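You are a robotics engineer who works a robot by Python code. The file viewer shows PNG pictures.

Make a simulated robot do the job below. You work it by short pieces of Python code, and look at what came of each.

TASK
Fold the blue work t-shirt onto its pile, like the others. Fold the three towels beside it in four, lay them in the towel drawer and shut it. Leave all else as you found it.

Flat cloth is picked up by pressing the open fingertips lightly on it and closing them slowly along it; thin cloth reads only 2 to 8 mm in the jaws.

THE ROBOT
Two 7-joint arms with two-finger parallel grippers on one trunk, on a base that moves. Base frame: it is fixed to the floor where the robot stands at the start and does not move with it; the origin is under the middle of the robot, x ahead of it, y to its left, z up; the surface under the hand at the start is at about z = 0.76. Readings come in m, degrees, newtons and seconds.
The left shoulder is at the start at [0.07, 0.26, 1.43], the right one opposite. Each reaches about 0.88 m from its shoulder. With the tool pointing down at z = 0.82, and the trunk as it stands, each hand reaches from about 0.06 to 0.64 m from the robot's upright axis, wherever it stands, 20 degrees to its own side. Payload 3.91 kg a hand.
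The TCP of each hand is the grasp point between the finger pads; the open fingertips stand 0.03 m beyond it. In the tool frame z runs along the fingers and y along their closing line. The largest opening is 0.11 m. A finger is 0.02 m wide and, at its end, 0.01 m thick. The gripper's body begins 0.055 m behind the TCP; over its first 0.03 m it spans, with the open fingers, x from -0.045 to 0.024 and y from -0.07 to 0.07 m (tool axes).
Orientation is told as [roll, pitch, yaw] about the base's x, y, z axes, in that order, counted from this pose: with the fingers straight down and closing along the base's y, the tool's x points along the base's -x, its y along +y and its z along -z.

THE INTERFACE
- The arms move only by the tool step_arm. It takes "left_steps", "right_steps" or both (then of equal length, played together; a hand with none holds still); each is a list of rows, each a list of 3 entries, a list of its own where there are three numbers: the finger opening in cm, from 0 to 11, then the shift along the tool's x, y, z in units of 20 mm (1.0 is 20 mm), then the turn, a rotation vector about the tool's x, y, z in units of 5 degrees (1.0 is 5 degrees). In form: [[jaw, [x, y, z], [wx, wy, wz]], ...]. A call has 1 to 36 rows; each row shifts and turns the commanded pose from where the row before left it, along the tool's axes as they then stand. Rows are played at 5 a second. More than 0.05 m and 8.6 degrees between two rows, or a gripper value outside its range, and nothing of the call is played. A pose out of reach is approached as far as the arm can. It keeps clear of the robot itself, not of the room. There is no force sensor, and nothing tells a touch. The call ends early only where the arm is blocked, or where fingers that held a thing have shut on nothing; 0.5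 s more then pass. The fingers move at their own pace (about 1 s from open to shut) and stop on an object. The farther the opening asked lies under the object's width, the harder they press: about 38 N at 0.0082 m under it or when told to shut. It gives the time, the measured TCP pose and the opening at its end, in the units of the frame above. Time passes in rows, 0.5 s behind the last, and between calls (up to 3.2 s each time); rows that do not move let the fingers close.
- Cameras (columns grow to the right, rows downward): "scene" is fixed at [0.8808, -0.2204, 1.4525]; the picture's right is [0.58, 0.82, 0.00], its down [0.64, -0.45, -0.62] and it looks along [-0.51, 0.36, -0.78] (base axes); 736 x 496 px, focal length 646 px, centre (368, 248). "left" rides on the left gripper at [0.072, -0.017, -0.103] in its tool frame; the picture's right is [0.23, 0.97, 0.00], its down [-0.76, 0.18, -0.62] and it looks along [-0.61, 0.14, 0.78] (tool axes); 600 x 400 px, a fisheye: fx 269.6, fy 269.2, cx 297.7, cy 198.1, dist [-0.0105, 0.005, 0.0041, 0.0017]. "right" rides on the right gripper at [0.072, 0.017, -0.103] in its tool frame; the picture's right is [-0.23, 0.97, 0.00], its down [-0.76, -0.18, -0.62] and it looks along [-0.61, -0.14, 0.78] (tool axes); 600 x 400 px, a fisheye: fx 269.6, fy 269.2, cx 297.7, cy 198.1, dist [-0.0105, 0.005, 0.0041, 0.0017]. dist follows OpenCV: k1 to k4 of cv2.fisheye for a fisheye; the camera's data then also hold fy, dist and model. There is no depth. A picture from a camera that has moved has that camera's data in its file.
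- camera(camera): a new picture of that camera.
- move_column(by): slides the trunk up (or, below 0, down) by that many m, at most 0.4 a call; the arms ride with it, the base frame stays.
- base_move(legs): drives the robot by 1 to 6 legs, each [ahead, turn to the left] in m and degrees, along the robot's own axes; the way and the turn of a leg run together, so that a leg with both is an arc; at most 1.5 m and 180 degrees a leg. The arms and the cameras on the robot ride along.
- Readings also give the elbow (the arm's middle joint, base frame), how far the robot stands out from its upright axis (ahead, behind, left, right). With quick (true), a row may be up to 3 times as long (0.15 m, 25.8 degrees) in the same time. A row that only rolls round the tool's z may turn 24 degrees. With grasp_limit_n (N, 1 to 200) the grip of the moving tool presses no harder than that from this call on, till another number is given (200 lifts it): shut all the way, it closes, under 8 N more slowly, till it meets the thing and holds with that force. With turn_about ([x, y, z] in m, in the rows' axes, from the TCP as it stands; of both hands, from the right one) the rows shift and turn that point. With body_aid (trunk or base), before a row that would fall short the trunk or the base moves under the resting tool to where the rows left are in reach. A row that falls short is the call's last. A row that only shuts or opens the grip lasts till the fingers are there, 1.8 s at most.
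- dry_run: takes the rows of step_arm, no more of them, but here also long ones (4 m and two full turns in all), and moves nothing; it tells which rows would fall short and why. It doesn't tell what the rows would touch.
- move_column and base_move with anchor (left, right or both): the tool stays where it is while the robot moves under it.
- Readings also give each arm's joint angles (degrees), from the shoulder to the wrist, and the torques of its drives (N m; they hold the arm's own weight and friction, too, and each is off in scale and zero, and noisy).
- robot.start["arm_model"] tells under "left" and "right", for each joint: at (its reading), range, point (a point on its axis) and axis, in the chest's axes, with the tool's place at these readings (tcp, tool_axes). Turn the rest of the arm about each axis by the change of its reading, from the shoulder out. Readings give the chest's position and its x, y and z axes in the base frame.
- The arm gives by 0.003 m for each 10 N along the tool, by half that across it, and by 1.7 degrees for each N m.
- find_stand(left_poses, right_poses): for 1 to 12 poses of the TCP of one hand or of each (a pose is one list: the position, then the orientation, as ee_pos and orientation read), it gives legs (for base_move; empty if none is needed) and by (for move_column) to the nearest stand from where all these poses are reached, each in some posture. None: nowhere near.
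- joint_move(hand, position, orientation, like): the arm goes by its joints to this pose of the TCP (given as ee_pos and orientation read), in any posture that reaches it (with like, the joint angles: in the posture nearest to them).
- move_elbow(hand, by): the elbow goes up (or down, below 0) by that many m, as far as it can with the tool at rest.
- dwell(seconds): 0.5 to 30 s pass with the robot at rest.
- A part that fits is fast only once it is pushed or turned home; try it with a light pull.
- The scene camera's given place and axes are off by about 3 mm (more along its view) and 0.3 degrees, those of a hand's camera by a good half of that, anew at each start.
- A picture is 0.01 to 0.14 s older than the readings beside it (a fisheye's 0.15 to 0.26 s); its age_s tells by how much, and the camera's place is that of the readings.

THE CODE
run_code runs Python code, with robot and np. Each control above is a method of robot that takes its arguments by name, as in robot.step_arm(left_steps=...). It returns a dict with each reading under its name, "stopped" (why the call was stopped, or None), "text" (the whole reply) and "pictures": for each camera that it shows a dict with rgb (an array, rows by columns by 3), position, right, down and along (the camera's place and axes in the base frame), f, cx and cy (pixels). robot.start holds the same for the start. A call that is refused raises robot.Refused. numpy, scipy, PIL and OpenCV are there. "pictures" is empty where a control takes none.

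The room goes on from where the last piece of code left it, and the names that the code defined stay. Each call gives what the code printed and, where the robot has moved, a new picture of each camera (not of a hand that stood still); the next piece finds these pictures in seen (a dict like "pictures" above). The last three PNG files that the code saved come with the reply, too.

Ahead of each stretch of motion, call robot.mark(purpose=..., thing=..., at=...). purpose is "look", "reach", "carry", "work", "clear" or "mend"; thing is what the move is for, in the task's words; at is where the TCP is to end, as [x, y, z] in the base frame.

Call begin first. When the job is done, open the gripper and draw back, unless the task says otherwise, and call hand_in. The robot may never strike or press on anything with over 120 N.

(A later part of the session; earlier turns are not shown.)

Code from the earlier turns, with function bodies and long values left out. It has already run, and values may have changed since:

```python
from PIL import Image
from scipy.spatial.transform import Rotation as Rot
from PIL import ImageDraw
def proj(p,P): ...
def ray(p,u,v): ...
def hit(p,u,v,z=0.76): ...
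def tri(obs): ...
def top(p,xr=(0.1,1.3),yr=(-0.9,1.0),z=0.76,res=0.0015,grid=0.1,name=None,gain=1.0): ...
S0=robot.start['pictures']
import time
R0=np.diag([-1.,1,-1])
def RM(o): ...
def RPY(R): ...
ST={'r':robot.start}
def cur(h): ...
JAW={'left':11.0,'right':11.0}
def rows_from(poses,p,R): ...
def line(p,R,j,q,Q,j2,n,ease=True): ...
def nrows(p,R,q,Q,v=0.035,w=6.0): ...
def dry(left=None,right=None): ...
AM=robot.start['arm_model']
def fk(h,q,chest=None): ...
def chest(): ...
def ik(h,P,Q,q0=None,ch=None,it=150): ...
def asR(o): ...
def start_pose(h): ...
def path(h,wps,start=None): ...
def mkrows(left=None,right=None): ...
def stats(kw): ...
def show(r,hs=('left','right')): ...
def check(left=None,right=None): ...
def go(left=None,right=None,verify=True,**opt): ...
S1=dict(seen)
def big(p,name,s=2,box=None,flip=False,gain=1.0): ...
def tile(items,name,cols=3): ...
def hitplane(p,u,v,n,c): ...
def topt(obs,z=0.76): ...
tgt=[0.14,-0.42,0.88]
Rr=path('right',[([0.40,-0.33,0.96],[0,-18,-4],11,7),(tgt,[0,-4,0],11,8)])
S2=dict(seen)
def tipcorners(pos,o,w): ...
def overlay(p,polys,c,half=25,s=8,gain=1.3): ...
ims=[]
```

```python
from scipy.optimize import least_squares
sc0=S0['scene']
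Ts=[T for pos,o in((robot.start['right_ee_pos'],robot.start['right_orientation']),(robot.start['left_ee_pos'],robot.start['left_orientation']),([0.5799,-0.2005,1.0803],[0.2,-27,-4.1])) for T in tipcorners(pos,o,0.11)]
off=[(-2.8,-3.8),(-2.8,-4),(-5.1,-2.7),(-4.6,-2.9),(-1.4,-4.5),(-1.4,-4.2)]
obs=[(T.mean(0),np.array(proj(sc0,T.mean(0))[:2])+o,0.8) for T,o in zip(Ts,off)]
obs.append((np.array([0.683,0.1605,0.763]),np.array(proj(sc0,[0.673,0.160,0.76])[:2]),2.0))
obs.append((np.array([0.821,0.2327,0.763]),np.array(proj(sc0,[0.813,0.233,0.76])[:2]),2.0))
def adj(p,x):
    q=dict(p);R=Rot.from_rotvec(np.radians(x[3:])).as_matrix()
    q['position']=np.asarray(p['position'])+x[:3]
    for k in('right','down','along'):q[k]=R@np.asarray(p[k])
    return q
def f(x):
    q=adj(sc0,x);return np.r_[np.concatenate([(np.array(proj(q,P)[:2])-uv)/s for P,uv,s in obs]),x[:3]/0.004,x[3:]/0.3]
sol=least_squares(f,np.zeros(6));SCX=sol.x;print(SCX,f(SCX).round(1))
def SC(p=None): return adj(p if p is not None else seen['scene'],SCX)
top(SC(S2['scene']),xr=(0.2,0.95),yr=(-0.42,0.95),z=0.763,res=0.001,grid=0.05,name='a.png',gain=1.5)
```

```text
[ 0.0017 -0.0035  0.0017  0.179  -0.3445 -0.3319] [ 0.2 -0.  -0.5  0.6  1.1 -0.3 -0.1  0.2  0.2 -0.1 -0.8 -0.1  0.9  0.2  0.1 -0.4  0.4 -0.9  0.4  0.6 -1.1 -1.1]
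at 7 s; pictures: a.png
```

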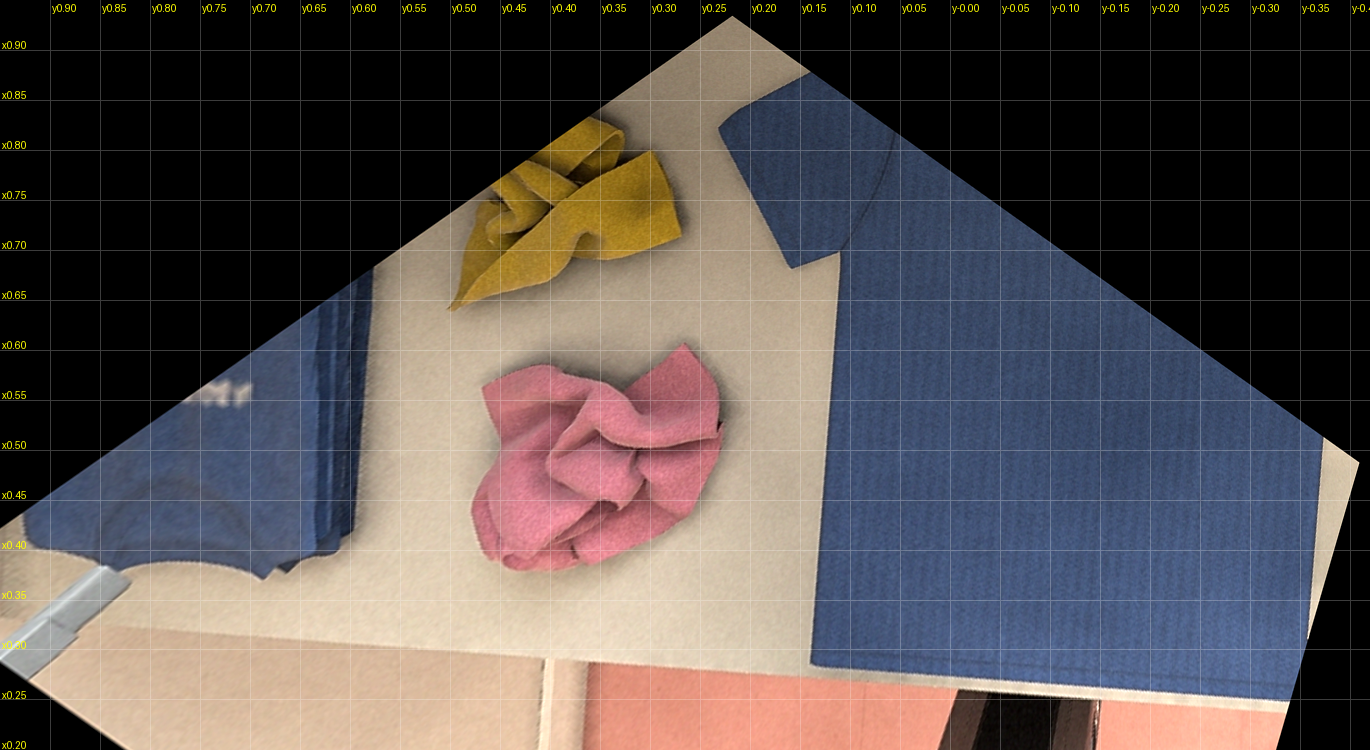

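```python
TY=-4.2
RT=Rot.from_euler('z',TY,degrees=True).as_matrix()
def W(u,v,z): return RT@np.array([u,v,z],float)
def Wi(p): return RT.T@np.asarray(p,float)
def ORI(yaw=0,lean=0,roll=0):
    """table frame: spin about the fingers by yaw, lean the fingers toward +u, then roll them toward +v"""
    return RT@Rot.from_euler('x',roll,degrees=True).as_matrix()@Rot.from_euler('y',-lean,degrees=True).as_matrix()@Rot.from_euler('z',yaw,degrees=True).as_matrix()@R0
def tcp_from_tip(tip,R):
    # tip: place of the lowest edge of the shut fingertips
    z=R[:,2];x=R[:,0]
    off=0.03*z
    if abs(x[2])>0.02: off=off-0.01*x*np.sign(x[2])
    return np.asarray(tip,float)-off
def stand_frame(u,v,hd,zc):
    return W(u,v,zc),Rot.from_euler('z',TY+hd,degrees=True).as_matrix()
def emu(stand,left=None,right=None,verbose=True):
    c,C=stand;c0,C0=chest();kw={}
    n=max(len(t) for t in(left,right) if t is not None)
    for h,t in(('left',left),('right',right)):
        if t is None:continue
        t=list(t)+[t[-1]]*(n-len(t))
        p,R,_=cur(h)
        kw[h+'_steps']=rows_from([(C0@C.T@(P-c)+c0,C0@C.T@Q,JAW[h]) for P,Q in t],p,R)
    r=robot.dry_run(**kw)
    if verbose:print(r['text'])
    return r['text']
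U0,V0=0.272,-0.088
def sp(s,t,h=0.0): return W(U0+s,V0+t,0.762+h)
def pose(tip,R): return (tcp_from_tip(tip,R),R)
def topw(p,ur=(0.2,1.05),vr=(-0.55,1.0),z=0.763,**k):
    q=dict(p)
    for a in('position','right','down','along'):q[a]=RT.T@np.asarray(p[a])
    return top(q,xr=ur,yr=vr,z=z,**k)
for hd,zc,lean in((0,1.20,30),(0,1.24,32),(-15,1.28,25),(-20,1.30,25)):
    stn=stand_frame(0.18,-0.088,hd,zc)
    Ls=[pose(sp(0.45,0.34,0.12),ORI(0,lean+10)),pose(sp(0.515,0.34),ORI(0,lean)),pose(sp(0.515,0.136,0.15),ORI(0,lean,10)),pose(sp(0.515,-0.068,0.015),ORI(0,lean,25))]
    Rs=[pose(sp(0.15,-0.1,0.05),ORI(0,10,20)),pose(sp(0.03,0.225),ORI(0,0)),pose(sp(0.03,0.136,0.07),ORI(0,0,15)),pose(sp(0.03,0.047,0.015),ORI(0,0,30))]
    print('---',hd,zc)
    for h,T,q in(('left',Ls,[40,10,0,50,0,-60,0]),('right',Rs,[30,10,-70,80,0,-100,70])):
        for P,Q in T[1:]:
            o=ik(h,P,Q,q0=q,ch=stn);q=o[0];print(h,o)
    emu(stn,Ls,Rs)
```

```text
--- 0 1.2
left (array([ 20.1,  -2.6,  19.8,  96.7, -14.2, -86.4,  -5.8]), 0.0, 0.0, array([0.418, 0.135, 0.855]))
left (array([  36.5,    1.6,  -27.8,  104.4,   -8.6, -113.3,   30.3]), 0.0, 0.0, array([0.508, 0.132, 0.912]))
left (array([ 49.7, -18.5, -65.4,  51.2,  -8.4, -94.5,  60.5]), 0.0, 0.0, array([ 0.525, -0.013,  0.983]))
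right (array([   3. ,  -22. ,  -83.8,   94.4,    1.4, -114. ,   83. ]), 0.0197, 2.6, array([ 0.257, -0.197,  0.861]))
right (array([  -1.1,   -8.9,  -80. ,  124.4,    0. , -114. ,   79.7]), 0.0219, 4.2, array([ 0.229, -0.277,  0.831]))
right (array([-12.5,  12. , -72. , 138.4,  17.3, -95. ,  53.3]), 0.0, 0.0, array([ 0.148, -0.41 ,  0.831]))
left hand would fall short: row 4 (row 4: the arm would meet the robot's body; short by 0.004 m and 0.0 degrees; the last pose is in reach with the trunk moved by -0.05 m; with body_aid the robot looks for a place from which the rows are in reach)
right hand would fall short: row 1, 2, 3, 4 (row 1: the arm would meet the robot's body; short by 0.21 m and 12.0 degrees; another posture of the arm reaches the last pose; with body_aid the robot looks for a place from which the rows are in reach)
--- 0 1.24
left (array([ 16.9,  -1.6,  19.1,  92.4, -15.5, -77.2,  -3.7]), 0.0, 0.0, array([0.4  , 0.143, 0.887]))
left (array([  34.6,    7. ,  -36.1,  103.5,    0.3, -106.1,   30.2]), 0.0, 0.0, array([0.498, 0.164, 0.943]))
left (array([ 47.9, -19.3, -71.4,  45.1,   0.2, -87.5,  57.2]), 0.0001, 0.0, array([ 0.514, -0.019,  1.015]))
right (array([   3.8,  -22. ,  -85.8,   87.9,    6.2, -109. ,   80.2]), 0.0111, 1.3, array([ 0.261, -0.197,  0.902]))
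right (array([  -1.3,   -8.3,  -79.6,  121.3,    0. , -114. ,   79.3]), 0.0026, 0.5, array([ 0.227, -0.281,  0.87 ]))
right (array([-22.6,   9.1, -63.4, 132.4,  25. , -87.4,  33.6]), 0.0, 0.0, array([ 0.089, -0.388,  0.886]))
left hand would fall short: row 2, 4 (row 2: the arm would meet the robot's body; short by 0.044 m and 3.0 degrees; the last pose is in reach with the trunk moved by -0.05 m; with body_aid the robot looks for a place from which the rows are in reach)
right hand would fall short: row 1, 2, 3, 4 (row 1: the arm would meet the robot's body; short by 0.162 m and 10.0 degrees; another posture of the arm reaches the last pose; with body_aid the robot looks for a place from which the rows are in reach)
--- -15 1.28
left (array([ 12.7,  -0.2,  41.5,  95. , -19.3, -81.6,  -7.9]), 0.0, 0.0, array([0.431, 0.105, 0.916]))
left (array([  21.7,   11.4,  -12.9,  111.2,  -10.4, -111.8,   32.5]), 0.0, 0.0, array([0.504, 0.131, 0.945]))
left (array([ 42.5,  -3.8, -56.5,  56.8, -13. , -95.5,  68.9]), 0.0, 0.0, array([ 0.559, -0.014,  1.015]))
right (array([  -0.1,  -22. ,  -92.9,   80.8,    5.4, -100.2,   72.5]), 0.0217, 2.6, array([ 0.208, -0.208,  0.941]))
right (array([  -2.9,   -9.1,  -84.4,  112.4,    5.3, -107.2,   64.1]), 0.0, 0.0, array([ 0.169, -0.279,  0.912]))
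right (array([-36.2,  -7.7, -43.4, 121.6,  12.7, -88. ,   4.4]), 0.0, 0.0, array([-0.013, -0.236,  0.966]))
right hand would fall short: row 1, 2, 3 (row 1: the arm would meet the robot's body; short by 0.083 m and 5.0 degrees; another posture of the arm reaches the last pose; with body_aid the robot looks for a place from which the rows are in reach)
--- -20 1.3
left (array([ 10.8,  -0.3,  50.5,  94.6, -22.8, -79. ,  -8.3]), 0.0, 0.0, array([0.435, 0.091, 0.932]))
left (array([  16. ,   13.9,   -7.3,  113.9,  -11. , -109.9,   33.5]), 0.0, 0.0, array([0.499, 0.134, 0.955]))
left (array([ 39.6,   1.5, -54. ,  60.3, -15. , -95.9,  72.7]), 0.0, 0.0, array([ 0.57 , -0.011,  1.02 ]))
right (array([ -1.4, -22. , -95.2,  77.3,   5.6, -96.5,  69.4]), 0.024, 2.9, array([ 0.19 , -0.207,  0.961]))
right (array([  -4.6,   -9. ,  -84.5,  108.6,    4.7, -103.7,   59.5]), 0.0, 0.0, array([ 0.143, -0.274,  0.932]))
right (array([-37.9, -11.6, -37.5, 116.9,   2. , -87. ,   3.3]), 0.0, 0.0, array([-0.019, -0.196,  0.995]))
right hand would fall short: row 2, 3, 4 (row 2: the arm would meet the robot's body; short by 0.144 m and 9.0 degrees; another posture of the arm reaches the last pose; with body_aid the robot looks for a place from which the rows are in reach)
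at 7 s; pictures: scene
```

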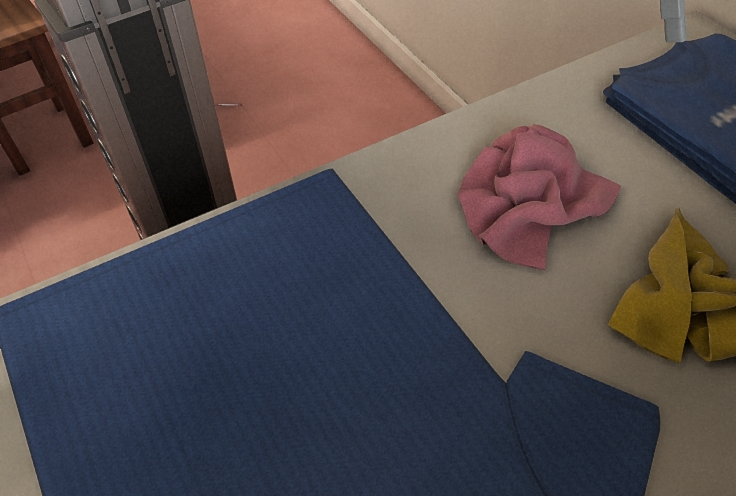

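```python
def short(t):
    import re
    return ' | '.join(re.sub(r'; with body_aid.*','',l)[:150] for l in t.split('\n'))
def rel(stn,p,o):
    c,C=stn;return (C@np.array([p[0],p[1],0])+np.array([c[0],c[1],p[2]]),C@RM(o))
def fold_poses(sg,lean,rollf,rolln,yawf=0):
    F=[pose(sp(0.50,sg*0.34,0.06),ORI(yawf,lean+3)),pose(sp(0.515,sg*0.34),ORI(yawf,lean)),pose(sp(0.515,sg*0.136,0.15),ORI(yawf,lean+8,sg*rollf/2)),pose(sp(0.515,-sg*0.068,0.015),ORI(yawf,lean,sg*rollf))]
    N=[pose(sp(0.03,sg*0.225,0.04),ORI(0,0)),pose(sp(0.03,sg*0.225),ORI(0,0)),pose(sp(0.03,sg*0.136,0.065),ORI(0,0,sg*rolln/2)),pose(sp(0.03,sg*0.047,0.015),ORI(0,0,sg*rolln))]
    return F,N
t0=time.time()
for u,v,hd,zc in((0.10,0.0,-15,1.28),(0.10,0.0,-25,1.28),(0.12,0.0,-10,1.28),(0.14,0.0,-10,1.30),(0.14,0.0,-20,1.32),(0.16,0.0,-5,1.30),(0.12,-0.03,-20,1.30)):
    stn=stand_frame(u,v,hd,zc)
    F,N=fold_poses(1,30,20,30)
    pre=[rel(stn,[0.35,-0.25,zc-0.53],[0,-10,0])]
    print(u,v,hd,zc,short(emu(stn,[F[0]]+F,pre+N,False)))
print(time.time()-t0)
```

```text
0.1 0.0 -15 1.28 left hand would fall short: row 5 (row 5: the arm is stretched; short by 0.037 m and 2.0 degrees; the last pose is in reach with the trunk moved by -0 | right hand would fall short: row 2, 3, 4, 5 (row 2: the arm would meet the robot's body; short by 0.09 m and 4.0 degrees; another posture of the arm r
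0.1 0.0 -25 1.28 right hand would fall short: row 2, 3, 4, 5 (row 2: the arm would meet the robot's body; short by 0.116 m and 6.0 degrees; another posture of the arm 
0.12 0.0 -10 1.28 left hand would fall short: row 5 (row 5: the arm would meet the robot's body; short by 0.048 m and 2.0 degrees; the last pose is in reach with the tr | right hand would fall short: row 2, 3, 4, 5 (row 2: the arm would meet the robot's body; short by 0.072 m and 2.0 degrees; another posture of the arm 
0.14 0.0 -10 1.3 left hand would fall short: row 5 (row 5: the arm would meet the robot's body; short by 0.047 m and 2.0 degrees; the last pose is in reach with the tr | right hand would fall short: row 2, 3, 4 (row 2: the arm would meet the robot's body; short by 0.063 m and 1.0 degrees; another posture of the arm rea
0.14 0.0 -20 1.32 right hand would fall short: row 2, 3, 4, 5 (row 2: the arm would meet the robot's body; short by 0.082 m and 4.0 degrees; another posture of the arm 
0.16 0.0 -5 1.3 left hand would fall short: row 5 (row 5: the arm would meet the robot's body; short by 0.072 m and 4.0 degrees; no clear posture reaches the last pos | right hand would fall short: row 2, 3, 4 (row 2: the arm would meet the robot's body; short by 0.049 m and 1.0 degrees; another posture of the arm rea
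0.12 -0.03 -20 1.3 right hand would fall short: row 2, 3, 4, 5 (row 2: the arm would meet the robot's body; short by 0.123 m and 5.0 degrees; another posture of the arm 
3.01877498626709
at 7 s; pictures: scene
```

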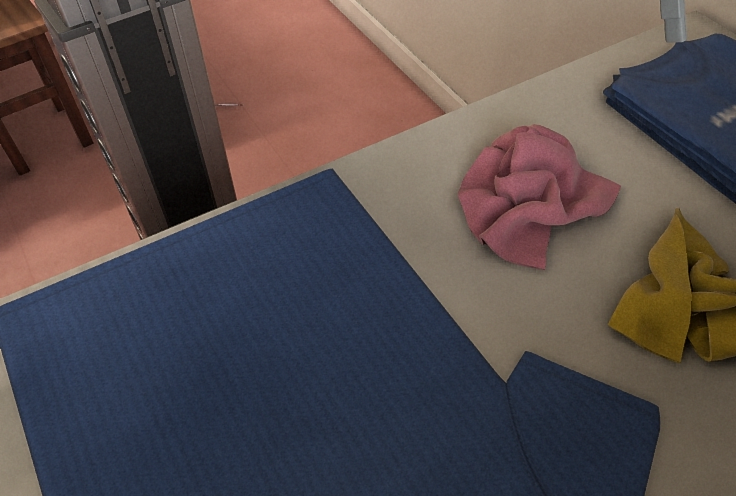

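```python
def ORI(yaw=0,lean=0,roll=0,pitch=0,spin=0):
    """table frame: spin about the fingers, lean toward the heading yaw, then roll toward +v, pitch toward +u"""
    E=lambda a,d:Rot.from_euler(a,d,degrees=True).as_matrix()
    return RT@E('y',-pitch)@E('x',roll)@E('z',yaw)@E('y',-lean)@E('z',spin)@R0
def fold_poses(sg,lean,rollf,rolln,yawf=30,sn=0.03):
    F=[pose(sp(0.50,sg*0.33,0.05),ORI(sg*yawf,lean+3)),pose(sp(0.515,sg*0.345),ORI(sg*yawf,lean)),pose(sp(0.515,sg*0.136,0.15),ORI(sg*yawf,lean+10,sg*rollf/2)),pose(sp(0.515,-sg*0.073,0.015),ORI(sg*yawf,lean,sg*rollf))]
    N=[pose(sp(sn,sg*0.225,0.04),ORI(0,0)),pose(sp(sn,sg*0.225),ORI(0,0)),pose(sp(sn,sg*0.136,0.065),ORI(0,0,sg*rolln/2)),pose(sp(sn,sg*0.047,0.015),ORI(0,0,sg*rolln))]
    return F,N
import re
def brief(t):
    out=[]
    for l in t.split('\n'):
        m=re.match(r'(\w+) hand would fall short: row ([\d, ]+) \(row \d+: (.*?); short by ([\d.]+)',l)
        if m: out.append(f"{m.group(1)[0].upper()} r{m.group(2)} {m.group(3)[-14:]} {m.group(4)}")
        else: out.append(l[:40])
    return ' | '.join(out)
for u in(0.14,0.18):
  for hd in(-22,-30,-38):
    for zc in(1.27,1.33):
        stn=stand_frame(u,-0.088,hd,zc)
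        F,N=fold_poses(-1,30,20,20)
        preR=[rel(stn,[0.38,-0.22,zc-0.53],[0,-10,0])];preL=[rel(stn,[0.55,0.26,zc-0.42],[0,-30,0])]
        a=brief(emu(stn,preL+F,preR+N,False))
        stn=stand_frame(u,-0.088,-hd,zc)
        F,N=fold_poses(1,30,20,20)
        preL=[rel(stn,[0.38,0.22,zc-0.53],[0,-10,0])];preR=[rel(stn,[0.55,-0.26,zc-0.42],[0,-30,0])]
        print(u,hd,zc,a,' ### ',brief(emu(stn,preL+N,preR+F,False)))
```

```text
0.14 -22 1.27 L r3 m is stretched 0.036 | R r2, 3, 4, 5 e robot's body 0.127  ###  L r2, 3, 4, 5 e robot's body 0.092 | R r2, 3 e robot's body 0.213
0.14 -22 1.33 L r2, 3, 4 m is stretched 0.012 | R r4, 5  the shoulder) 0.021  ###  L r4, 5  the shoulder) 0.02 | R r2, 3, 4 e robot's body 0.261
0.14 -30 1.27 R r2, 3, 4, 5 e robot's body 0.136  ###  L r2, 3, 4, 5 e robot's body 0.1 | R r5 e robot's body 0.25
0.14 -30 1.33 L r3 m is stretched 0.026 | R r2, 3, 4, 5 e robot's body 0.083  ###  L r2, 4, 5 e robot's body 0.026 | R r2, 3 e robot's body 0.165
0.14 -38 1.27 R r2, 3, 4, 5 e robot's body 0.148  ###  L r2, 3, 4, 5 e robot's body 0.111 | R r4 e robot's body 0.005
0.14 -38 1.33 R r2, 3, 4, 5 e robot's body 0.099  ###  L r2, 3, 4, 5 e robot's body 0.045 | R r4 e robot's body 0.02
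0.18 -22 1.27 L r3 e robot's body 0.018 | R r2, 4, 5 e robot's body 0.119  ###  L r4, 5  the shoulder) 0.057 | R r2, 3 e robot's body 0.179
0.18 -22 1.33 L r3 e robot's body 0.055 | R r4, 5  the shoulder) 0.019  ###  L r4, 5  the shoulder) 0.019 | R r2, 3 e robot's body 0.25
0.18 -30 1.27 R r2, 3, 4, 5 e robot's body 0.142  ###  L r2, 3, 4, 5 e robot's body 0.105 | R r2 e robot's body 0.079
0.18 -30 1.33 L r3 e robot's body 0.018 | R r2, 4, 5 e robot's body 0.05  ###  L r4, 5  the shoulder) 0.02 | R r2, 3 e robot's body 0.165
0.18 -38 1.27 L r5 e robot's body 0.239 | R r2, 3, 4, 5 e robot's body 0.149  ###  L r2, 3, 4, 5 e robot's body 0.113 | R r5 e robot's body 0.233
0.18 -38 1.33 R r2, 3, 4, 5 e robot's body 0.09  ###  L r2, 4, 5 e robot's body 0.038 | R r4 e robot's body 0.005
at 7 s; pictures: scene
```

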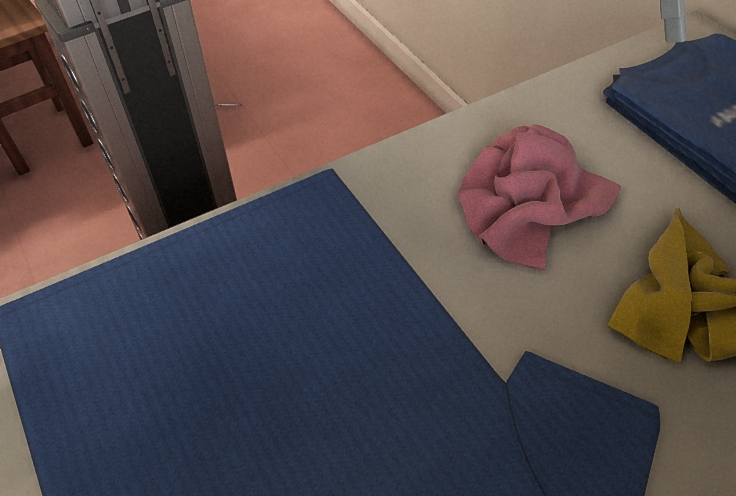

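```python
def follow(h,poses,q,ch=None,sub=2,P0=None):
    out=[];q=np.array(q,float)
    c,C=ch if ch is not None else chest()
    for P,Q in [(a[0],a[1]) for a in poses]:
        p,R,_,_=fk(h,q);p=C@p+c;R=C@R
        n=max(1,nrows(p,R,P,Q,0.02,4))
        for a,b,_ in line(p,R,0,P,Q,0,n,False):
            o=ik(h,a,b,q0=q,ch=(c,C),it=12);q=o[0]
        out.append(o)
    return out
q1=[22.1,3.9,-16.0,106.3,4.3,-101.1,15.7]
pp=path('right',[([0.40,-0.33,0.96],[0,-18,-4],11,7),([0.14,-0.42,0.88],[0,-4,0],11,8)],start=(np.array([0.5799,-0.2005,1.0803]),RM([0.2,-27,-4.1])))
print(follow('right',pp,q1)[-1],ST['r']['right_joint angles'])
pp=path('left',[([0.48,0.30,0.94],[0,-18,4],11,4),([0.55,0.48,1.06],[0,-26,12],11,7)],start=(np.array(robot.start['left_ee_pos']),RM([0,0,0])))
print(follow('left',pp,robot.start['left_joint angles'])[-1],ST['r']['left_joint angles'])
# wrist limit: where the left hand stops when lifted straight, for several spins
for spin in(0,-20,20,-45,45,90,-90):
    t=emu(chest(),[(np.array([0.45,0.26,0.88]),RM([0,0,spin])),(np.array([0.45,0.26,1.10]),RM([0,0,spin]))],None,False)
    m=re.search(r'short by ([\d.]+)',t);z=1.10-float(m.group(1)) if m else 1.1
    print(spin,brief(t),round(z,3),ik('left',[0.45,0.26,z],RM([0,0,spin]),q0=robot.start['left_joint angles'])[0])
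```

```text
(array([-12.5, -22. ,  56.3, 120.3,  32.8, -93.8, -91.7]), 0.0, 0.0, array([ 0.009, -0.142,  1.074])) [-21.1, -10.9, 35.2, 119.2, 69.2, -96.4, -105.3]
(array([ 22.5,   4.4,  29.8, 100.6,   5.7, -97.8, -24.4]), 0.0, 0.0, array([0.239, 0.305, 1.093])) [22.6, 4.3, 30.0, 100.8, 5.3, -97.9, -24.1]
0 L r2 e robot's body 0.195 0.905 [   6.2    1.1   -2.7   96.5    6.4 -102.7   -3.7]
-20 L r2 e robot's body 0.187 0.913 [   6.3   -0.2    0.5   97.8   -1.1 -104.2  -19.4]
20 L r2  the shoulder) 0.127 0.973 [   8.2   -0.    -0.   106.3   -0.  -114.    20. ]
-45 L r2 e robot's body 0.142 0.958 [   7.9   -2.7    4.6  104.4   -8.7 -112.4  -41.2]
45 L r2  the shoulder) 0.127 0.973 [   8.2   -0.    -0.   106.3   -0.  -114.    45. ]
90 L r2  the shoulder) 0.128 0.972 [   8.2   -0.    -0.   106.2   -0.  -114.    90. ]
-90 L r2  the shoulder) 0.127 0.973 [   8.2   -0.     0.   106.3   -0.  -114.   -90. ]
at 7 s; pictures: scene
```

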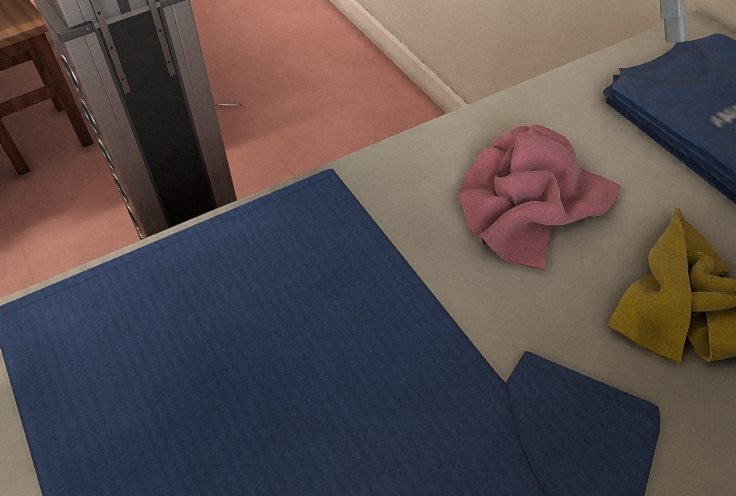

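```python
_AX={h:np.array([np.array(a)/np.linalg.norm(a) for a in AM[h]['axis']]) for h in AM};_PT={h:np.array(AM[h]['point']) for h in AM}
_K={h:[np.array([[0,-a[2],a[1]],[a[2],0,-a[0]],[-a[1],a[0],0]]) for a in _AX[h]] for h in AM};_K2={h:[k@k for k in _K[h]] for h in AM}
_TA={}
for h in AM:
    U_,_,V_=np.linalg.svd(np.array(AM[h]['tool_axes']).T);_TA[h]=U_@V_
I3=np.eye(3)
def fk(h,q,chest=None):
    m=AM[h];R=I3;t=np.zeros(3);pts=np.empty((7,3));axs=np.empty((7,3));d=np.radians(np.asarray(q)-m['at'])
    for i in range(7):
        p=_PT[h][i];pts[i]=R@p+t;axs[i]=R@_AX[h][i]
        Ri=I3+np.sin(d[i])*_K[h][i]+(1-np.cos(d[i]))*_K2[h][i]
        R=R@Ri;t=pts[i]-R@p
    return R@np.array(m['tcp'])+t,R@_TA[h],pts,axs
RG=np.array(AM['left']['range'])
def margin(h,q,ch,over=True):
    c,C=ch;sg=1 if h=='left' else -1
    p,R,pts,_=fk(h,q)
    m={f'j{i+1}':min(q[i]-RG[i,0],RG[i,1]-q[i]) for i in range(7)}
    m['j2']=q[1]+16;m['j4']=min(q[3]-12,144-q[3])
    q7=sg*q[6]
    m['cam']=q[5]-np.interp(q7,[-52,-41,-19,-4,18],[-115,-112,-104,-102.5,-115])
    for nm,x in(('elb',pts[3]),('wr',pts[5]),('tcp',p),('camp',p+R@[0.075,0,-0.103])):
        dx=max(x[0]+0.03,-0.22-x[0],0);dy=max(abs(x[1])-0.1,0);m[nm+'col']=(np.hypot(dx,dy)-(0.07 if nm!='camp' else 0.04))*200
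    e=C@pts[3]+c
    if over and Wi(e)[0]>0.18:m['elbz']=(e[2]-0.85)*200
    k=min(m,key=m.get);return m[k],k
def manifold(h,P,Q,ch,q0=None,step=9):
    sg=1 if h=='left' else -1
    for s0 in([q0] if q0 is not None else [])+[[25,25,-20*sg,80,0,-80,0],[40,45,-50*sg,70,30*sg,-70,0],[10,5,0,90,0,-95,0],[-10,20,-50*sg,110,0,-80,40*sg]]:
        o=ik(h,P,Q,q0=s0,ch=ch,it=60)
        if o[1]<0.002 and o[2]<0.5:break
    else:return []
    sols=[o[0]]
    for d in(1,-1):
        q=o[0].copy();prev=None
        for i in range(22):
            p,R,pts,axs=fk(h,q);J=np.r_[np.cross(axs,p-pts).T,axs.T];n=np.linalg.svd(J)[2][-1]
            n=n*(d*np.sign(n[1]) if prev is None else np.sign(n@prev));prev=n
            o2=ik(h,P,Q,q0=q+n*step,ch=ch,it=8)
            if o2[1]>0.002 or o2[2]>0.5 or np.linalg.norm(o2[0]-q)<step*0.4:break
            q=o2[0];sols.append(q)
    return sorted(sols,key=lambda q:q[1])
def score(h,poses,q,ch):
    out=follow(h,poses,q,ch);ms=[margin(h,o[0],ch) if o[1]<0.003 and o[2]<1 else(-100*o[1]-o[2]-5,'reach') for o in out]
    i=int(np.argmin([m[0] for m in ms]));return ms[i][0],ms[i][1],i,out
def best(h,poses,ch,every=2,q0=None):
    S=manifold(h,poses[0][0],poses[0][1],ch,q0)
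    if not S:return (-99,'nosol',0,None)
    S=[q for q in S if q[1]<80]
    return max((score(h,poses,q,ch) for q in S[::every]),key=lambda x:min(x[0],25)-0.02*x[3][0][0][1]) if S else (-99,'nosol',0,None)
t0=time.time()
for u in(0.14,0.18):
  for hd in(-24,-32,-40):
    for zc in(1.26,1.32):
        stn=stand_frame(u,-0.088,hd,zc)
        F,N=fold_poses(-1,30,20,15)
        a=best('left',F,stn,3);b=best('right',N,stn,3)
        print(u,hd,zc,'far',round(a[0],1),a[1],a[2],a[3][0][0] if a[3] else'','near',round(b[0],1),b[1],b[2],b[3][0][0] if b[3] else'')
print(time.time()-t0)
```

```text
0.14 -24 1.26 far -7.0 reach 1 [ 43.6 -22.  -25.4  42.6  23.  -58.6   4.7] near -99 nosol 0 
0.14 -24 1.32 far -10.5 reach 1 [ 48.1 -20.6 -32.2  24.7   8.4 -46.5  25.4] near -9.4 reach 2 [ -23.3  -11.    -5.9  127.5  -40.5 -109.3   16. ]
0.14 -32 1.26 far 10.7 j2 1 [ 50.8   2.1 -50.3  57.1 -34.  -64.   81.3] near -99 nosol 0 
0.14 -32 1.32 far -6.5 reach 1 [ 38.6 -22.   -5.3  43.4  33.5 -46.6 -16.1] near -9.3 reach 2 [ -19.5  -21.6    0.9  122.4  -61.7 -112.8   19.3]
0.14 -40 1.26 far 24.9 j2 1 [ 66.5  15.4 -83.2  65.3 -54.8 -46.1 132.1] near -99 nosol 0 
0.14 -40 1.32 far 20.0 j2 1 [ 46.9  12.2 -55.8  60.  -31.  -59.   88.9] near -8.8 reach 2 [ -14.1   -7.7  -22.5  118.5  -34.9 -111.9   13.3]
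0.18 -24 1.26 far -2.3 j2 1 [ 47.5  -9.2 -51.   54.3 -20.1 -66.8  65.3] near -99 nosol 0 
0.18 -24 1.32 far -8.2 reach 1 [  72.5  -22.  -138.7   33.1  -37.    -7.4  156.4] near -9.1 reach 2 [ -29.7   -9.3   -4.6  131.9  -40.3 -106.2   14.6]
0.18 -32 1.26 far 13.2 j2 1 [ 59.2   3.7 -69.9  60.8 -51.8 -57.  115.7] near -99 nosol 0 
0.18 -32 1.32 far 6.8 j2 1 [ 48.2   1.6 -61.6  55.3 -27.5 -59.4  86.2] near -9.1 reach 2 [ -25.5  -20.5    2.8  127.8  -60.5 -109.8   15.2]
0.18 -40 1.26 far 19.2 j7 2 [ 63.2  14.5 -78.5  71.2 -60.6 -53.3 136.8] near -99 nosol 0 
0.18 -40 1.32 far 22.5 j2 1 [ 51.5  13.4 -69.   65.3 -41.4 -58.4 111.2] near -9.0 reach 2 [ -21.4  -12.3  -12.2  123.8  -48.  -111.4   13.2]
10.200726509094238
at 7 s; pictures: none, as the robot has not moved
```

```python
def farp(sg,yaw,lean,roll,r0=0):
    return [pose(sp(0.515,sg*0.345),ORI(yaw,lean)),pose(sp(0.515,sg*0.136,0.15),ORI(yaw,lean+5,sg*roll/2)),pose(sp(0.515,-sg*0.073,0.015),ORI(yaw,lean,sg*roll))]
def nearp(sg,yaw,lean,roll,sn=0.03):
    return [pose(sp(sn,sg*0.225),ORI(yaw,lean)),pose(sp(sn,sg*0.136,0.065),ORI(yaw,lean,sg*roll/2)),pose(sp(sn,sg*0.047,0.015),ORI(yaw,lean,sg*roll))]
t0=time.time()
res=[]
for sg,vs in((1,(0.1,0.2,0.3,0.4)),(-1,(-0.12,-0.05,0.05))):
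  for hd in(-35,-50,-65):
    for v in vs:
      for u,zc in((0.10,1.36),(0.15,1.41)):
        stn=stand_frame(u,v,hd,zc)
        a=best('left',farp(sg,0,30,20),stn,4);b=best('right',nearp(sg,0,20,20),stn,4)
        res.append((sg,hd,v,u,zc,round(a[0],1),a[1],a[2],round(b[0],1),b[1],b[2]));print(*res[-1])
print(time.time()-t0)
```

```text
1 -35 0.1 0.1 1.36 -12.6 reach 2 7.8 j2 0
1 -35 0.1 0.15 1.41 -13.4 reach 2 1.1 campcol 0
1 -35 0.2 0.1 1.36 -22.4 reach 2 14.2 j5 1
1 -35 0.2 0.15 1.41 -22.9 reach 2 12.7 campcol 0
1 -35 0.3 0.1 1.36 -32.9 reach 2 -5.9 j2 2
1 -35 0.3 0.15 1.41 -32.5 reach 2 24.1 campcol 0
1 -35 0.4 0.1 1.36 -42.2 reach 2 28.6 j4 1
1 -35 0.4 0.15 1.41 -41.9 reach 2 31.8 j4 1
1 -50 0.1 0.1 1.36 10.9 j4 2 4.2 j2 0
1 -50 0.1 0.15 1.41 -1.6 j4 2 -2.6 wrcol 0
1 -50 0.2 0.1 1.36 -14.0 reach 2 4.3 j2 0
1 -50 0.2 0.15 1.41 -14.9 reach 2 12.8 wrcol 0
1 -50 0.3 0.1 1.36 -24.7 reach 2 21.8 j2 0
1 -50 0.3 0.15 1.41 -25.4 reach 2 27.5 j2 0
1 -50 0.4 0.1 1.36 -35.4 reach 2 32.1 j2 0
1 -50 0.4 0.15 1.41 -36.0 reach 2 38.8 j2 0
1 -65 0.1 0.1 1.36 20.0 j6 1 -6.0 j2 0
1 -65 0.1 0.15 1.41 22.8 j6 1 -7.4 wrcol 0
1 -65 0.2 0.1 1.36 -6.2 reach 2 -5.7 j2 0
1 -65 0.2 0.15 1.41 -7.3 reach 2 10.8 wrcol 0
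1 -65 0.3 0.1 1.36 -16.3 reach 2 14.3 j5 1
1 -65 0.3 0.15 1.41 -17.3 reach 2 10.6 j2 0
1 -65 0.4 0.1 1.36 -26.9 reach 2 17.0 j5 1
1 -65 0.4 0.15 1.41 -27.8 reach 2 26.6 j2 2
-1 -35 -0.12 0.1 1.36 -99 nosol 0 5.6 j2 2
-1 -35 -0.12 0.15 1.41 -99 nosol 0 -0.3 wrcol 2
-1 -35 -0.05 0.1 1.36 -99 nosol 0 13.3 j6 2
-1 -35 -0.05 0.15 1.41 -99 nosol 0 7.6 wrcol 2
-1 -35 0.05 0.1 1.36 -99 nosol 0 17.9 j2 0
-1 -35 0.05 0.15 1.41 -99 nosol 0 19.2 wrcol 2
-1 -50 -0.12 0.1 1.36 18.9 j4 0 0.5 j2 2
-1 -50 -0.12 0.15 1.41 10.6 j4 0 -5.5 wrcol 2
-1 -50 -0.05 0.1 1.36 -99 nosol 0 9.2 j2 2
-1 -50 -0.05 0.15 1.41 -99 nosol 0 5.2 wrcol 2
-1 -50 0.05 0.1 1.36 -99 nosol 0 20.7 j2 2
-1 -50 0.05 0.15 1.41 -99 nosol 0 20.4 wrcol 2
-1 -65 -0.12 0.1 1.36 23.4 j2 2 -3.4 j2 2
-1 -65 -0.12 0.15 1.41 25.0 j2 2 -11.0 wrcol 2
-1 -65 -0.05 0.1 1.36 16.8 j2 2 3.8 j2 2
-1 -65 -0.05 0.15 1.41 18.0 j4 0 1.6 wrcol 2
-1 -65 0.05 0.1 1.36 -99 nosol 0 13.4 j2 2
-1 -65 0.05 0.15 1.41 -99 nosol 0 18.1 j2 2
27.32468891143799
at 7 s; pictures: none, as the robot has not moved
```

```python
for u,hd,zc in((0.10,-45,1.34),(0.10,-50,1.35),(0.08,-45,1.31),(0.11,-42,1.33)):
    stn=stand_frame(u,-0.088,hd,zc);print('==',u,hd,zc)
    for yaw,lean in((-15,30),(-30,25),(-30,32)):
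        a=best('left',farp(-1,yaw,lean,20),stn,3);print(' far',yaw,lean,round(a[0],1),a[1],a[2],a[3][0][0] if a[3] else'')
    for yaw,lean,roll in((0,15,20),(0,25,20),(15,25,20),(0,25,10),(15,20,15)):
        b=best('right',nearp(-1,yaw,lean,roll),stn,2);print(' near',yaw,lean,roll,round(b[0],1),b[1],b[2],b[3][0][0] if b[3] else'',b[3][-1][0] if b[3] else'')
```

```text
== 0.1 -45 1.34
 far -15 30 -42.1 reach 1 [ 52.2  -3.2 -33.9  10.4   1.1 -41.3  57.4]
 far -30 25 1.8 j4 0 [ 51.2  -1.5 -16.9  13.8  -0.3 -41.7  29.5]
 far -30 32 18.4 j4 0 [ 47.3   7.4 -47.8  30.4 -15.  -41.   67.3]
 near 0 15 20 6.5 j2 2 [ -4.    6.4 -43.8 106.3 -18.2 -83.6  17.8] [  18.4   -9.5 -103.1   90.2  -13.6 -104.1   68. ]
 near 0 25 20 5.6 wrcol 2 [ 30.8  21.9 -91.  108.7 -29.  -66.1  79.4] [  22.    -9.7 -107.1   91.9  -38.1 -102.    95.7]
 near 15 25 20 8.9 wrcol 2 [ -9.4   6.1 -31.3 107.8 -37.6 -70.4  10.2] [  26.9   -6.7 -116.6   97.3    0.9  -95.7   53.5]
 near 0 25 10 10.4 wrcol 2 [  4.5  18.8 -61.3 109.2 -13.8 -70.3  34. ] [  28.3   -5.1 -118.5   99.5    8.5  -92.8   65.7]
 near 15 20 15 12.2 cam 1 [-12.2  -0.  -28.7 107.4 -25.5 -78.7  -7. ] [  20.4   -3.7 -103.5   97.8   -9.1  -94.6   51.3]
== 0.1 -50 1.35
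 far -15 30 20.1 j4 0 [ 41.6   5.2 -28.1  32.1   4.7 -51.5  53. ]
 far -30 25 17.4 j4 0 [ 46.3  11.1 -36.3  29.4 -20.8 -44.7  63.4]
 far -30 32 28.5 j4 0 [ 41.3  14.4 -42.6  40.5 -14.2 -45.1  67.1]
 near 0 15 20 4.6 j2 2 [ -1.8   4.4 -46.9 101.6 -17.  -81.8  14.4] [  19.5  -11.4 -108.3   87.3   -6.9 -100.6   61.9]
 near 0 25 20 3.8 wrcol 2 [ 16.9  18.4 -74.3 104.4 -24.7 -66.2  53.1] [  26.9  -12.  -120.7   91.    -7.6  -97.2   75.1]
 near 15 25 20 7.2 wrcol 2 [ -7.    4.4 -34.4 103.2 -36.1 -69.3   6.2] [  26.7   -8.6 -120.2   94.3    7.8  -92.1   45.8]
 near 0 25 10 9.0 wrcol 2 [  6.3  15.7 -62.2 104.7 -17.4 -68.2  33. ] [  27.3   -6.5 -119.6   96.4    9.4  -89.2   61.3]
 near 15 20 15 10.6 j2 2 [ -9.5  -0.9 -32.4 102.7 -24.2 -77.3  -9.5] [  20.7   -5.4 -107.7   94.7   -0.9  -91.3   42.7]
== 0.08 -45 1.31
 far -15 30 11.0 j4 0 [ 49.4  -0.6 -26.3  23.    5.9 -49.8  46.5]
 far -30 25 9.3 j2 1 [ 49.9  -2.6  -4.3  22.   10.1 -47.9  11.1]
 far -30 32 21.6 j4 0 [ 49.9  10.1 -48.5  33.6 -20.7 -43.   71.3]
 near 0 15 20 4.5 j2 2 [ -3.9   0.6 -37.3 108.  -30.  -89.6  22.1] [  14.8  -11.5  -92.    91.3  -30.5 -108.5   73.4]
 near 0 25 20 5.9 j2 2 [  3.2  13.7 -52.4 111.5 -28.4 -76.   39.4] [  24.3  -10.1 -108.1   96.1  -20.1 -104.3   78.9]
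 near 15 25 20 9.2 j2 2 [-13.7  -5.6 -21.  110.7 -36.2 -78.9  -5.4] [  23.1   -6.8 -103.6   99.4  -20.2  -99.3   60.7]
 near 0 25 10 11.1 j2 2 [  1.2  12.9 -51.1 111.7 -23.2 -76.3  32.5] [  24.5   -4.9 -104.6  101.8  -15.3  -96.3   74.9]
 near 15 20 15 8.3 cam 1 [ -9.2  -5.9 -21.8 108.5 -49.5 -84.8   9.5] [  12.9   -7.2  -84.4   97.6  -46.7 -100.1   68.4]
== 0.11 -42 1.33
 far -15 30 -42.0 reach 1 [ 53.2  -6.3 -36.9  10.4   0.1 -42.5  59.1]
 far -30 25 -39.5 reach 1 [ 53.4  -5.4 -17.9  10.4   1.  -41.   28.5]
 far -30 32 18.6 j2 0 [ 46.    2.6 -40.4  31.2  -9.  -44.4  55.1]
 near 0 15 20 7.1 cam 1 [ -6.7   9.  -46.1 111.3  -0.8 -85.2   5.7] [  19.9   -7.9 -106.3   94.4   -3.6 -107.3   64.1]
 near 0 25 20 5.1 wrcol 2 [  6.5  23.5 -65.5 113.7 -13.2 -71.7  41.3] [  28.7   -9.6 -122.3   97.5    4.5 -104.6   72. ]
 near 15 25 20 8.2 wrcol 2 [-21.5  -5.8 -16.8 113.2 -23.5 -74.6 -21.3] [  29.9   -7.4 -124.1  100.5   19.6  -99.5   45.6]
 near 0 25 10 9.7 wrcol 2 [  41.9   22.  -105.7  113.2  -30.4  -67.    98.2] [  14.4   -5.6  -89.1   97.5  -73.2 -101.   118.1]
 near 15 20 15 12.4 wrcol 2 [-14.2   0.9 -24.1 111.7 -36.4 -79.7   2.7] [ 17.   -2.2 -95.8 100.8 -28.7 -98.4  65.4]
at 7 s; pictures: none, as the robot has not moved
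```

```python
def torel(stn,P,Q):
    c,C=stn;c0,C0=chest();return C0@C.T@(P-c)+c0,C0@C.T@Q
def q_of(h): return np.array(ST['r'][h+'_joint angles'],float)
def sim(h,poses,q=None,ch=None):
    ch=ch if ch is not None else chest()
    m,k,i,out=score(h,poses,q if q is not None else q_of(h),ch)
    print(h,'margin',round(m,1),k,'at',i,'/',len(poses),'end',out[-1][0],'elbow',out[-1][3],'min elbow z',min(o[3][2] for o in out));return out[-1][0]
stnA=stand_frame(0.09,-0.088,-48,1.34)
Fp=farp(-1,-25,30,20);Np=nearp(-1,10,20,15)
Lh=torel(stnA,Fp[0][0]+[0,0,0.05]-0.02*Fp[0][1][:,2],Fp[0][1]);Rh=torel(stnA,Np[0][0]+[0,0,0.03],Np[0][1])
print(Lh[0],RPY(Lh[1]),Rh[0],RPY(Rh[1]))
L=path('left',[(Lh[0],Lh[1],5,12)]);Rr=path('right',[([0.27,-0.30,0.92],[0,-14,22],7,6),(Rh[0],Rh[1],4,6)])
ql=sim('left',L);qr=sim('right',Rr)
sim('left',Fp,ql,stnA);sim('right',Np,qr,stnA)
check(L,Rr)
print(emu(stnA,[(stnA[1]@chest()[1].T@(p-chest()[0])+stnA[0],stnA[1]@chest()[1].T@Q) for p,Q,_ in L]+Fp,[(stnA[1]@chest()[1].T@(p-chest()[0])+stnA[0],stnA[1]@chest()[1].T@Q) for p,Q,_ in Rr]+Np,False))
```

```text
[0.7077 0.2807 0.9503] [ -0.0026 -30.0053  23.0013] [0.3086 0.0063 0.9135] [ -0.0052 -20.003   58.0018]
left margin 9.3 cam at 0 / 12 end [ 35.6  -0.2  -9.5  55.3  22.6 -62.9   9.5] elbow [0.315 0.253 1.14 ] min elbow z 1.091
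right margin 7.6 j2 at 0 / 12 end [ -9.   -2.7 -46.2 109.1  37.7 -84.  -51.9] elbow [ 0.032 -0.22   1.054] min elbow z 1.054
left margin 9.2 j2 at 1 / 3 end [ 35.5   1.4 114.4  82.5 -56.2 -83.2 -30.6] elbow [ 0.489 -0.132  1.025] min elbow z 0.983
right margin 3.0 j2 at 2 / 3 end [  23.8  -13.  -125.6   89.2   64.5  -95.8    2.3] elbow [ 0.087 -0.345  1.001] min elbow z 0.974
{'left_steps': (12, np.float64(0.0231), np.float64(1.0)), 'right_steps': (12, np.float64(0.065), np.float64(6.1))}
every row is in reach
right hand would fall short: row 13 (row 13: the arm would meet the robot's body; short by 0.007 m and 0.0 degrees; another posture of the arm reaches the last pose; with body_aid the robot looks for a place from which the rows are in reach)
at 7 s; pictures: scene
```

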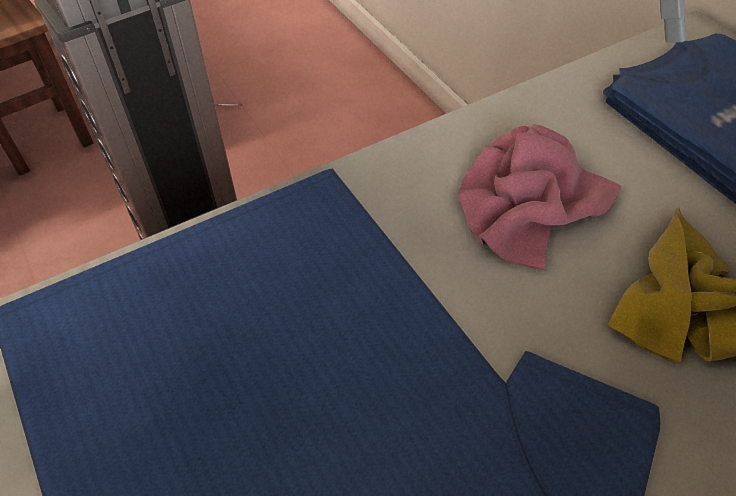

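```python
for h,pre,PP in(('left',(Fp[0][0]+[0,0,0.05]-0.02*Fp[0][1][:,2],Fp[0][1]),Fp),('right',(Np[0][0]+[0,0,0.03],Np[0][1]),Np)):
    for q in manifold(h,pre[0],pre[1],stnA)[::2]:
        m,k,i,out=score(h,PP,q,stnA);print(h,q,round(m,1),k,i,out[1][0],out[-1][0])
```

```text
left [ 52.1 -21.7  54.2  49.2  44.6 -27.1 -60.6] -2.0 j2 1 [ 30.3 -18.   44.  103.9  46.7 -74.3 -69.7] [ 43.   -0.8 109.4  87.8   7.5 -86.5 -89. ]
left [ 48.1 -19.5  41.5  48.9  45.4 -33.8 -50.9] -2.0 j2 1 [ 30.2 -18.   43.9 103.9  46.6 -74.4 -69.6] [ 43.   -0.8 109.4  87.8   7.5 -86.4 -89. ]
left [ 44.4 -16.6  29.2  49.1  44.8 -40.7 -40.8] 0.6 j2 1 [ 25.2 -15.4  38.8 104.7  37.2 -76.2 -54.9] [ 42.5  -1.1 110.9  87.9  -2.1 -86.5 -80.9]
left [ 41.3 -13.2  17.8  50.   42.5 -47.4 -29.9] 2.8 j2 1 [ 21.7 -13.2  36.2 105.3  26.5 -77.3 -41.2] [ 41.9  -1.1 112.4  87.7 -12.4 -86.4 -72.1]
left [ 38.7  -9.3   7.4  51.5  38.3 -53.5 -18.2] 4.6 j2 1 [ 19.3 -11.4  35.2 105.7  15.7 -77.8 -28.9] [ 40.9  -0.8 113.9  87.  -23.5 -86.1 -62.6]
left [ 36.8  -5.1  -1.4  53.3  32.1 -58.6  -5.8] 6.6 j2 1 [ 17.4  -9.4  34.8 105.9   4.5 -78.1 -16.7] [ 39.4  -0.2 115.1  85.7 -36.6 -85.5 -50.7]
left [ 35.7  -0.9  -8.5  55.1  24.  -62.4   7.3] 8.8 j2 1 [ 15.9  -7.2  34.7 105.9  -7.3 -78.   -4. ] [ 36.3   1.1 114.8  83.1 -53.2 -83.8 -34. ]
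left [ 35.4   3.1 -14.2  56.4  14.6 -64.8  20.7] 11.6 j5 2 [ 14.6  -4.1  34.4 105.6 -20.3 -77.6  10.4] [ 26.6   3.2 104.4  78.7 -72.4 -75.   -5.1]
left [ 35.9   6.7 -19.1  57.1   4.5 -65.9  34.1] 12.5 j5 2 [ 13.4   0.6  32.8 104.8 -34.9 -76.5  28.2] [  9.1   7.6  76.4  78.9 -71.5 -54.2  22. ]
left [ 37.3  10.  -23.8  57.1  -5.9 -65.9  47.5] 20.5 j4 0 [ 11.8   9.1  26.9 103.7 -49.3 -73.5  51.2] [ -5.3  16.9  51.3  81.7 -60.  -36.7  40.7]
left [ 39.5  13.  -29.2  56.3 -15.9 -64.6  60.9] 19.9 j4 0 [ 10.5  23.5  12.6 103.  -56.1 -67.   76.9] [-16.   30.4  28.6  84.7 -44.1 -23.5  58.3]
left [ 42.6  15.6 -35.7  54.9 -25.1 -62.   74. ] 18.6 j4 0 [ 12.6  38.7  -6.  103.3 -53.  -59.9  96.3] [-21.7  46.3   6.2  86.9 -25.2 -15.2  75.8]
left [ 44.4  16.8 -39.6  54.  -29.1 -60.3  80.4] 17.7 j4 0 [ 15.7  45.4 -16.3 103.6 -49.9 -56.8 103.9] [-21.3  55.4  -8.   87.6 -14.  -12.7  85.5]
left [ 46.4  17.8 -43.9  53.1 -32.7 -58.2  86.7] 16.7 j4 0 [ 19.6  50.4 -25.8 103.9 -47.  -54.6 109.8] [-17.3  62.7 -23.1  87.9  -4.4 -11.7  93.7]
left [ 48.5  18.6 -48.6  52.2 -35.9 -55.8  92.8] 15.7 j4 0 [ 24.3  54.2 -35.  104.1 -44.3 -52.8 114.5] [-10.8  67.4 -37.4  87.9   2.6 -11.6  99.6]
left [ 50.8  19.3 -53.6  51.4 -38.6 -53.2  98.7] 14.5 j4 0 [ 29.4  57.1 -44.1 104.3 -41.8 -51.3 118.5] [ -3.4  70.2 -50.3  87.8   7.6 -11.9 103.8]
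left [ 53.1  19.8 -59.   50.6 -40.8 -50.3 104.4] 13.2 j4 0 [ 34.8  59.2 -52.7 104.5 -39.5 -50.1 121.8] [  3.9  71.8 -61.7  87.7  11.2 -12.3 106.9]
left [ 55.5  20.1 -64.7  50.  -42.5 -47.3 109.9] 11.9 j4 0 [ 40.1  60.7 -60.9 104.7 -37.5 -49.1 124.7] [ 10.6  72.7 -71.4  87.6  14.  -12.7 109.2]
left [ 60.2  20.2 -76.7  49.1 -44.7 -40.8 120.4] 9.2 j4 0 [ 51.3  62.3 -77.1 104.9 -33.7 -47.5 129.8] [ 23.4  73.4 -89.5  87.4  18.8 -13.5 113.3]
right [ -11.8  -22.   -33.8  104.6   83.   -75.  -115.2] -14.0 elbcol 2 [ -22.3  -22.   -53.5  107.4   83.   -56.7 -104.5] [-26.6 -22.  -64.9  87.4  72.9 -40.8 -79. ]
right [  -9.   -15.3  -41.8  104.7   83.   -79.2 -104.6] -14.0 elbcol 2 [ -22.3  -22.   -53.5  107.4   83.   -56.7 -104.5] [-26.6 -22.  -64.9  87.4  72.9 -40.8 -79. ]
right [ -7.4 -10.3 -46.9 105.5  77.  -82.  -91.9] -14.0 elbcol 2 [ -22.3  -22.   -53.5  107.4   83.   -56.7 -104.5] [-26.6 -22.  -64.9  87.4  72.9 -40.8 -79. ]
right [ -7.4  -6.9 -48.7 106.8  66.1 -83.2 -78.4] -14.0 elbcol 2 [ -22.3  -22.   -53.5  107.4   83.   -56.7 -104.5] [-26.6 -22.  -64.9  87.4  72.9 -40.8 -79. ]
right [ -8.   -4.6 -48.3 108.   53.5 -83.8 -65.9] -0.9 elbcol 0 [  33.3   -2.6 -119.6  108.4   81.1  -99.8  -15.4] [  23.6  -15.1 -128.4   86.7   76.3  -96.7   -6.9]
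right [ -8.8  -2.9 -46.6 109.   40.2 -84.  -54. ] 2.4 j2 2 [  30.6   -0.3 -115.   109.4   71.6  -98.2  -11.4] [  23.8  -13.6 -126.5   88.5   68.   -96.    -0.5]
right [ -6.1  -2.6 -27.5 107.8 -55.6 -83.7  24.7] 8.9 j2 2 [  6.3   3.5 -66.6 112.1 -35.5 -94.9  43.2] [ 19.1  -7.1 -98.1  93.6 -31.8 -94.5  70.3]
right [ -7.1  -2.5 -28.2 108.4 -49.1 -83.9  18.6] 9.2 j2 2 [  7.4   4.4 -69.2 112.4 -29.6 -94.6  40.2] [ 19.6  -6.8 -99.7  94.  -26.3 -94.4  66.5]
right [ -9.2  -2.3 -45.4 109.4  33.4 -84.1 -48.3] 3.9 j2 2 [  27.9    1.8 -110.3  110.4   61.4  -96.8   -6.6] [  23.9  -12.1 -124.3   90.2   58.9  -95.5    6.6]
right [ -8.7  -2.  -30.3 109.2 -35.6 -84.    6.9] 9.6 j2 2 [ 10.    5.8 -74.8 112.8 -17.1 -94.2  33.7] [  20.6   -6.4 -103.1   94.7  -14.8  -94.2   58.5]
right [ -9.3  -1.8 -31.7 109.6 -28.8 -84.1   1.2] 9.6 j2 2 [ 11.4   6.3 -77.7 112.9 -10.6 -94.1  30.4] [  21.1   -6.4 -104.9   94.9   -8.7  -94.2   54.3]
right [ -9.9  -1.6 -42.7 109.9  19.7 -84.1 -37.2] 6.4 j2 2 [  23.4    4.7 -101.8  111.7   42.5  -95.2    2.8] [  23.8   -9.6 -119.7   92.7   41.4  -94.8   19.5]
right [ -0.   -1.4 -29.5 105.3 -78.6 -81.6  51. ] 7.3 j2 2 [  2.6  -0.  -58.4 110.9 -54.5 -96.2  52.9] [ 17.5  -8.7 -93.4  91.6 -49.4 -95.1  83. ]
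right [-10.1  -1.3 -41.1 110.1  12.8 -84.1 -31.7] 7.3 j2 2 [ 21.4   5.7 -98.  112.2  34.  -94.8   7.2] [  23.6   -8.7 -117.5   93.5   33.4  -94.5   25.2]
right [-10.2  -1.2 -39.5 110.2   5.8 -84.2 -26.2] 8.1 j2 2 [ 19.5   6.3 -94.3 112.5  25.7 -94.5  11.5] [  23.3   -7.9 -115.3   94.1   25.7  -94.4   30.7]
right [  4.5   1.6 -35.6 104.6 -83.  -78.6  62.8] 6.7 j2 2 [  1.6  -1.2 -56.1 110.5 -59.7 -96.7  55.5] [ 17.1  -9.3 -92.2  90.9 -54.4 -95.3  86.7]
right [ 11.6   6.2 -46.3 104.7 -83.  -73.7  75.1] 5.4 j2 2 [ -0.4  -3.7 -51.7 109.6 -69.5 -97.9  60.1] [ 16.2 -10.6 -90.   89.2 -64.2 -95.8  94.2]
right [ 15.2   8.2 -52.  104.9 -81.6 -71.3  80. ] 4.2 j2 2 [ -1.9  -5.8 -48.4 108.9 -76.8 -99.   63.3] [ 15.5 -11.8 -88.3  87.6 -72.3 -96.4 100.5]
right [ 19.1   9.9 -57.9 105.2 -79.4 -68.9  84.2] 1.7 j5 1 [  -3.1   -7.6  -45.7  108.2  -82.3 -100.1   65.5] [ 14.9 -12.9 -87.1  86.1 -78.5 -96.9 105.4]
right [ 23.1  11.4 -63.8 105.5 -76.9 -66.5  88.2] 1.6 j5 1 [  -3.2   -7.6  -45.7  108.2  -82.4 -100.1   65.5] [ 14.9 -12.9 -87.1  86.1 -78.5 -96.9 105.4]
right [ 27.2  12.5 -69.9 105.8 -74.2 -64.3  91.9] 1.7 j5 1 [  -3.1   -7.6  -45.7  108.2  -82.3 -100.1   65.5] [ 14.9 -12.9 -87.1  86.1 -78.5 -96.9 105.4]
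right [ 31.4  13.1 -76.  106.2 -71.3 -62.1  95.5] -8.9 reach 2 [  59.8  -18.5 -120.4  108.1  -83.   -53.1  163.9] [  33.4  -22.  -112.6   81.3  -83.   -73.6  138.5]
right [ 35.7  13.4 -82.1 106.5 -68.3 -60.   99. ] -8.9 reach 2 [  59.8  -18.5 -120.4  108.1  -83.   -53.1  163.9] [  33.4  -22.  -112.6   81.3  -83.   -73.6  138.5]
at 7 s; pictures: none, as the robot has not moved
```

```python
def jm(h,P,Q,like=None):
    kw=dict(hand=h,position=[float(a) for a in P],orientation=[float(a) for a in RPY(Q)])
    if like is not None:kw['like']=[float(a) for a in like]
    r=robot.joint_move(**kw);ST['r']=r;show(r,[h]);return r
robot.mark(purpose='reach',thing='blue work t-shirt, right hem corner',at=[float(a) for a in Np[0][0]])
jm('right',Rh[0],Rh[1],[-8,-1,-32,109,-30,-84,3])
robot.mark(purpose='reach',thing='blue work t-shirt, right sleeve',at=[float(a) for a in Fp[0][0]])
jm('left',Lh[0],Lh[1],[39.5,13,-29,56,-16,-65,61])
for u,v,hd,zc in((0.09,-0.088,-48,1.34),(0.08,-0.08,-48,1.33),(0.08,-0.088,-46,1.33),(0.09,-0.075,-50,1.34)):
    print(u,v,hd,zc,brief(emu(stand_frame(u,v,hd,zc),Fp,Np,False)))
```

```text
right [0.3085, 0.0063, 0.9132] [0.2, -19.9, 57.8] w 0.1098 q [-9.4, -1.9, -31.6, 109.6, -28.3, -84.2, 0.9] elb [0.034, -0.231, 1.053]
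t 9.8 stopped None base [-0.0002, 0.0022, -0.2] chest [0.0001, 0.0001, 1.43]
left [0.7075, 0.2813, 0.9495] [0.1, -29.8, 22.9] w 0.1098 q [39.1, 12.5, -28.0, 56.3, -14.6, -64.9, 58.6] elb [0.326, 0.328, 1.158]
t 12.0 stopped None base [-0.0002, 0.0022, -0.2] chest [0.0001, 0.0001, 1.4301]
0.09 -0.088 -48 1.34 every row is in reach
0.08 -0.08 -48 1.33 every row is in reach
0.08 -0.088 -46 1.33 every row is in reach
0.09 -0.075 -50 1.34 every row is in reach
at 12 s; pictures: scene, right, left
```

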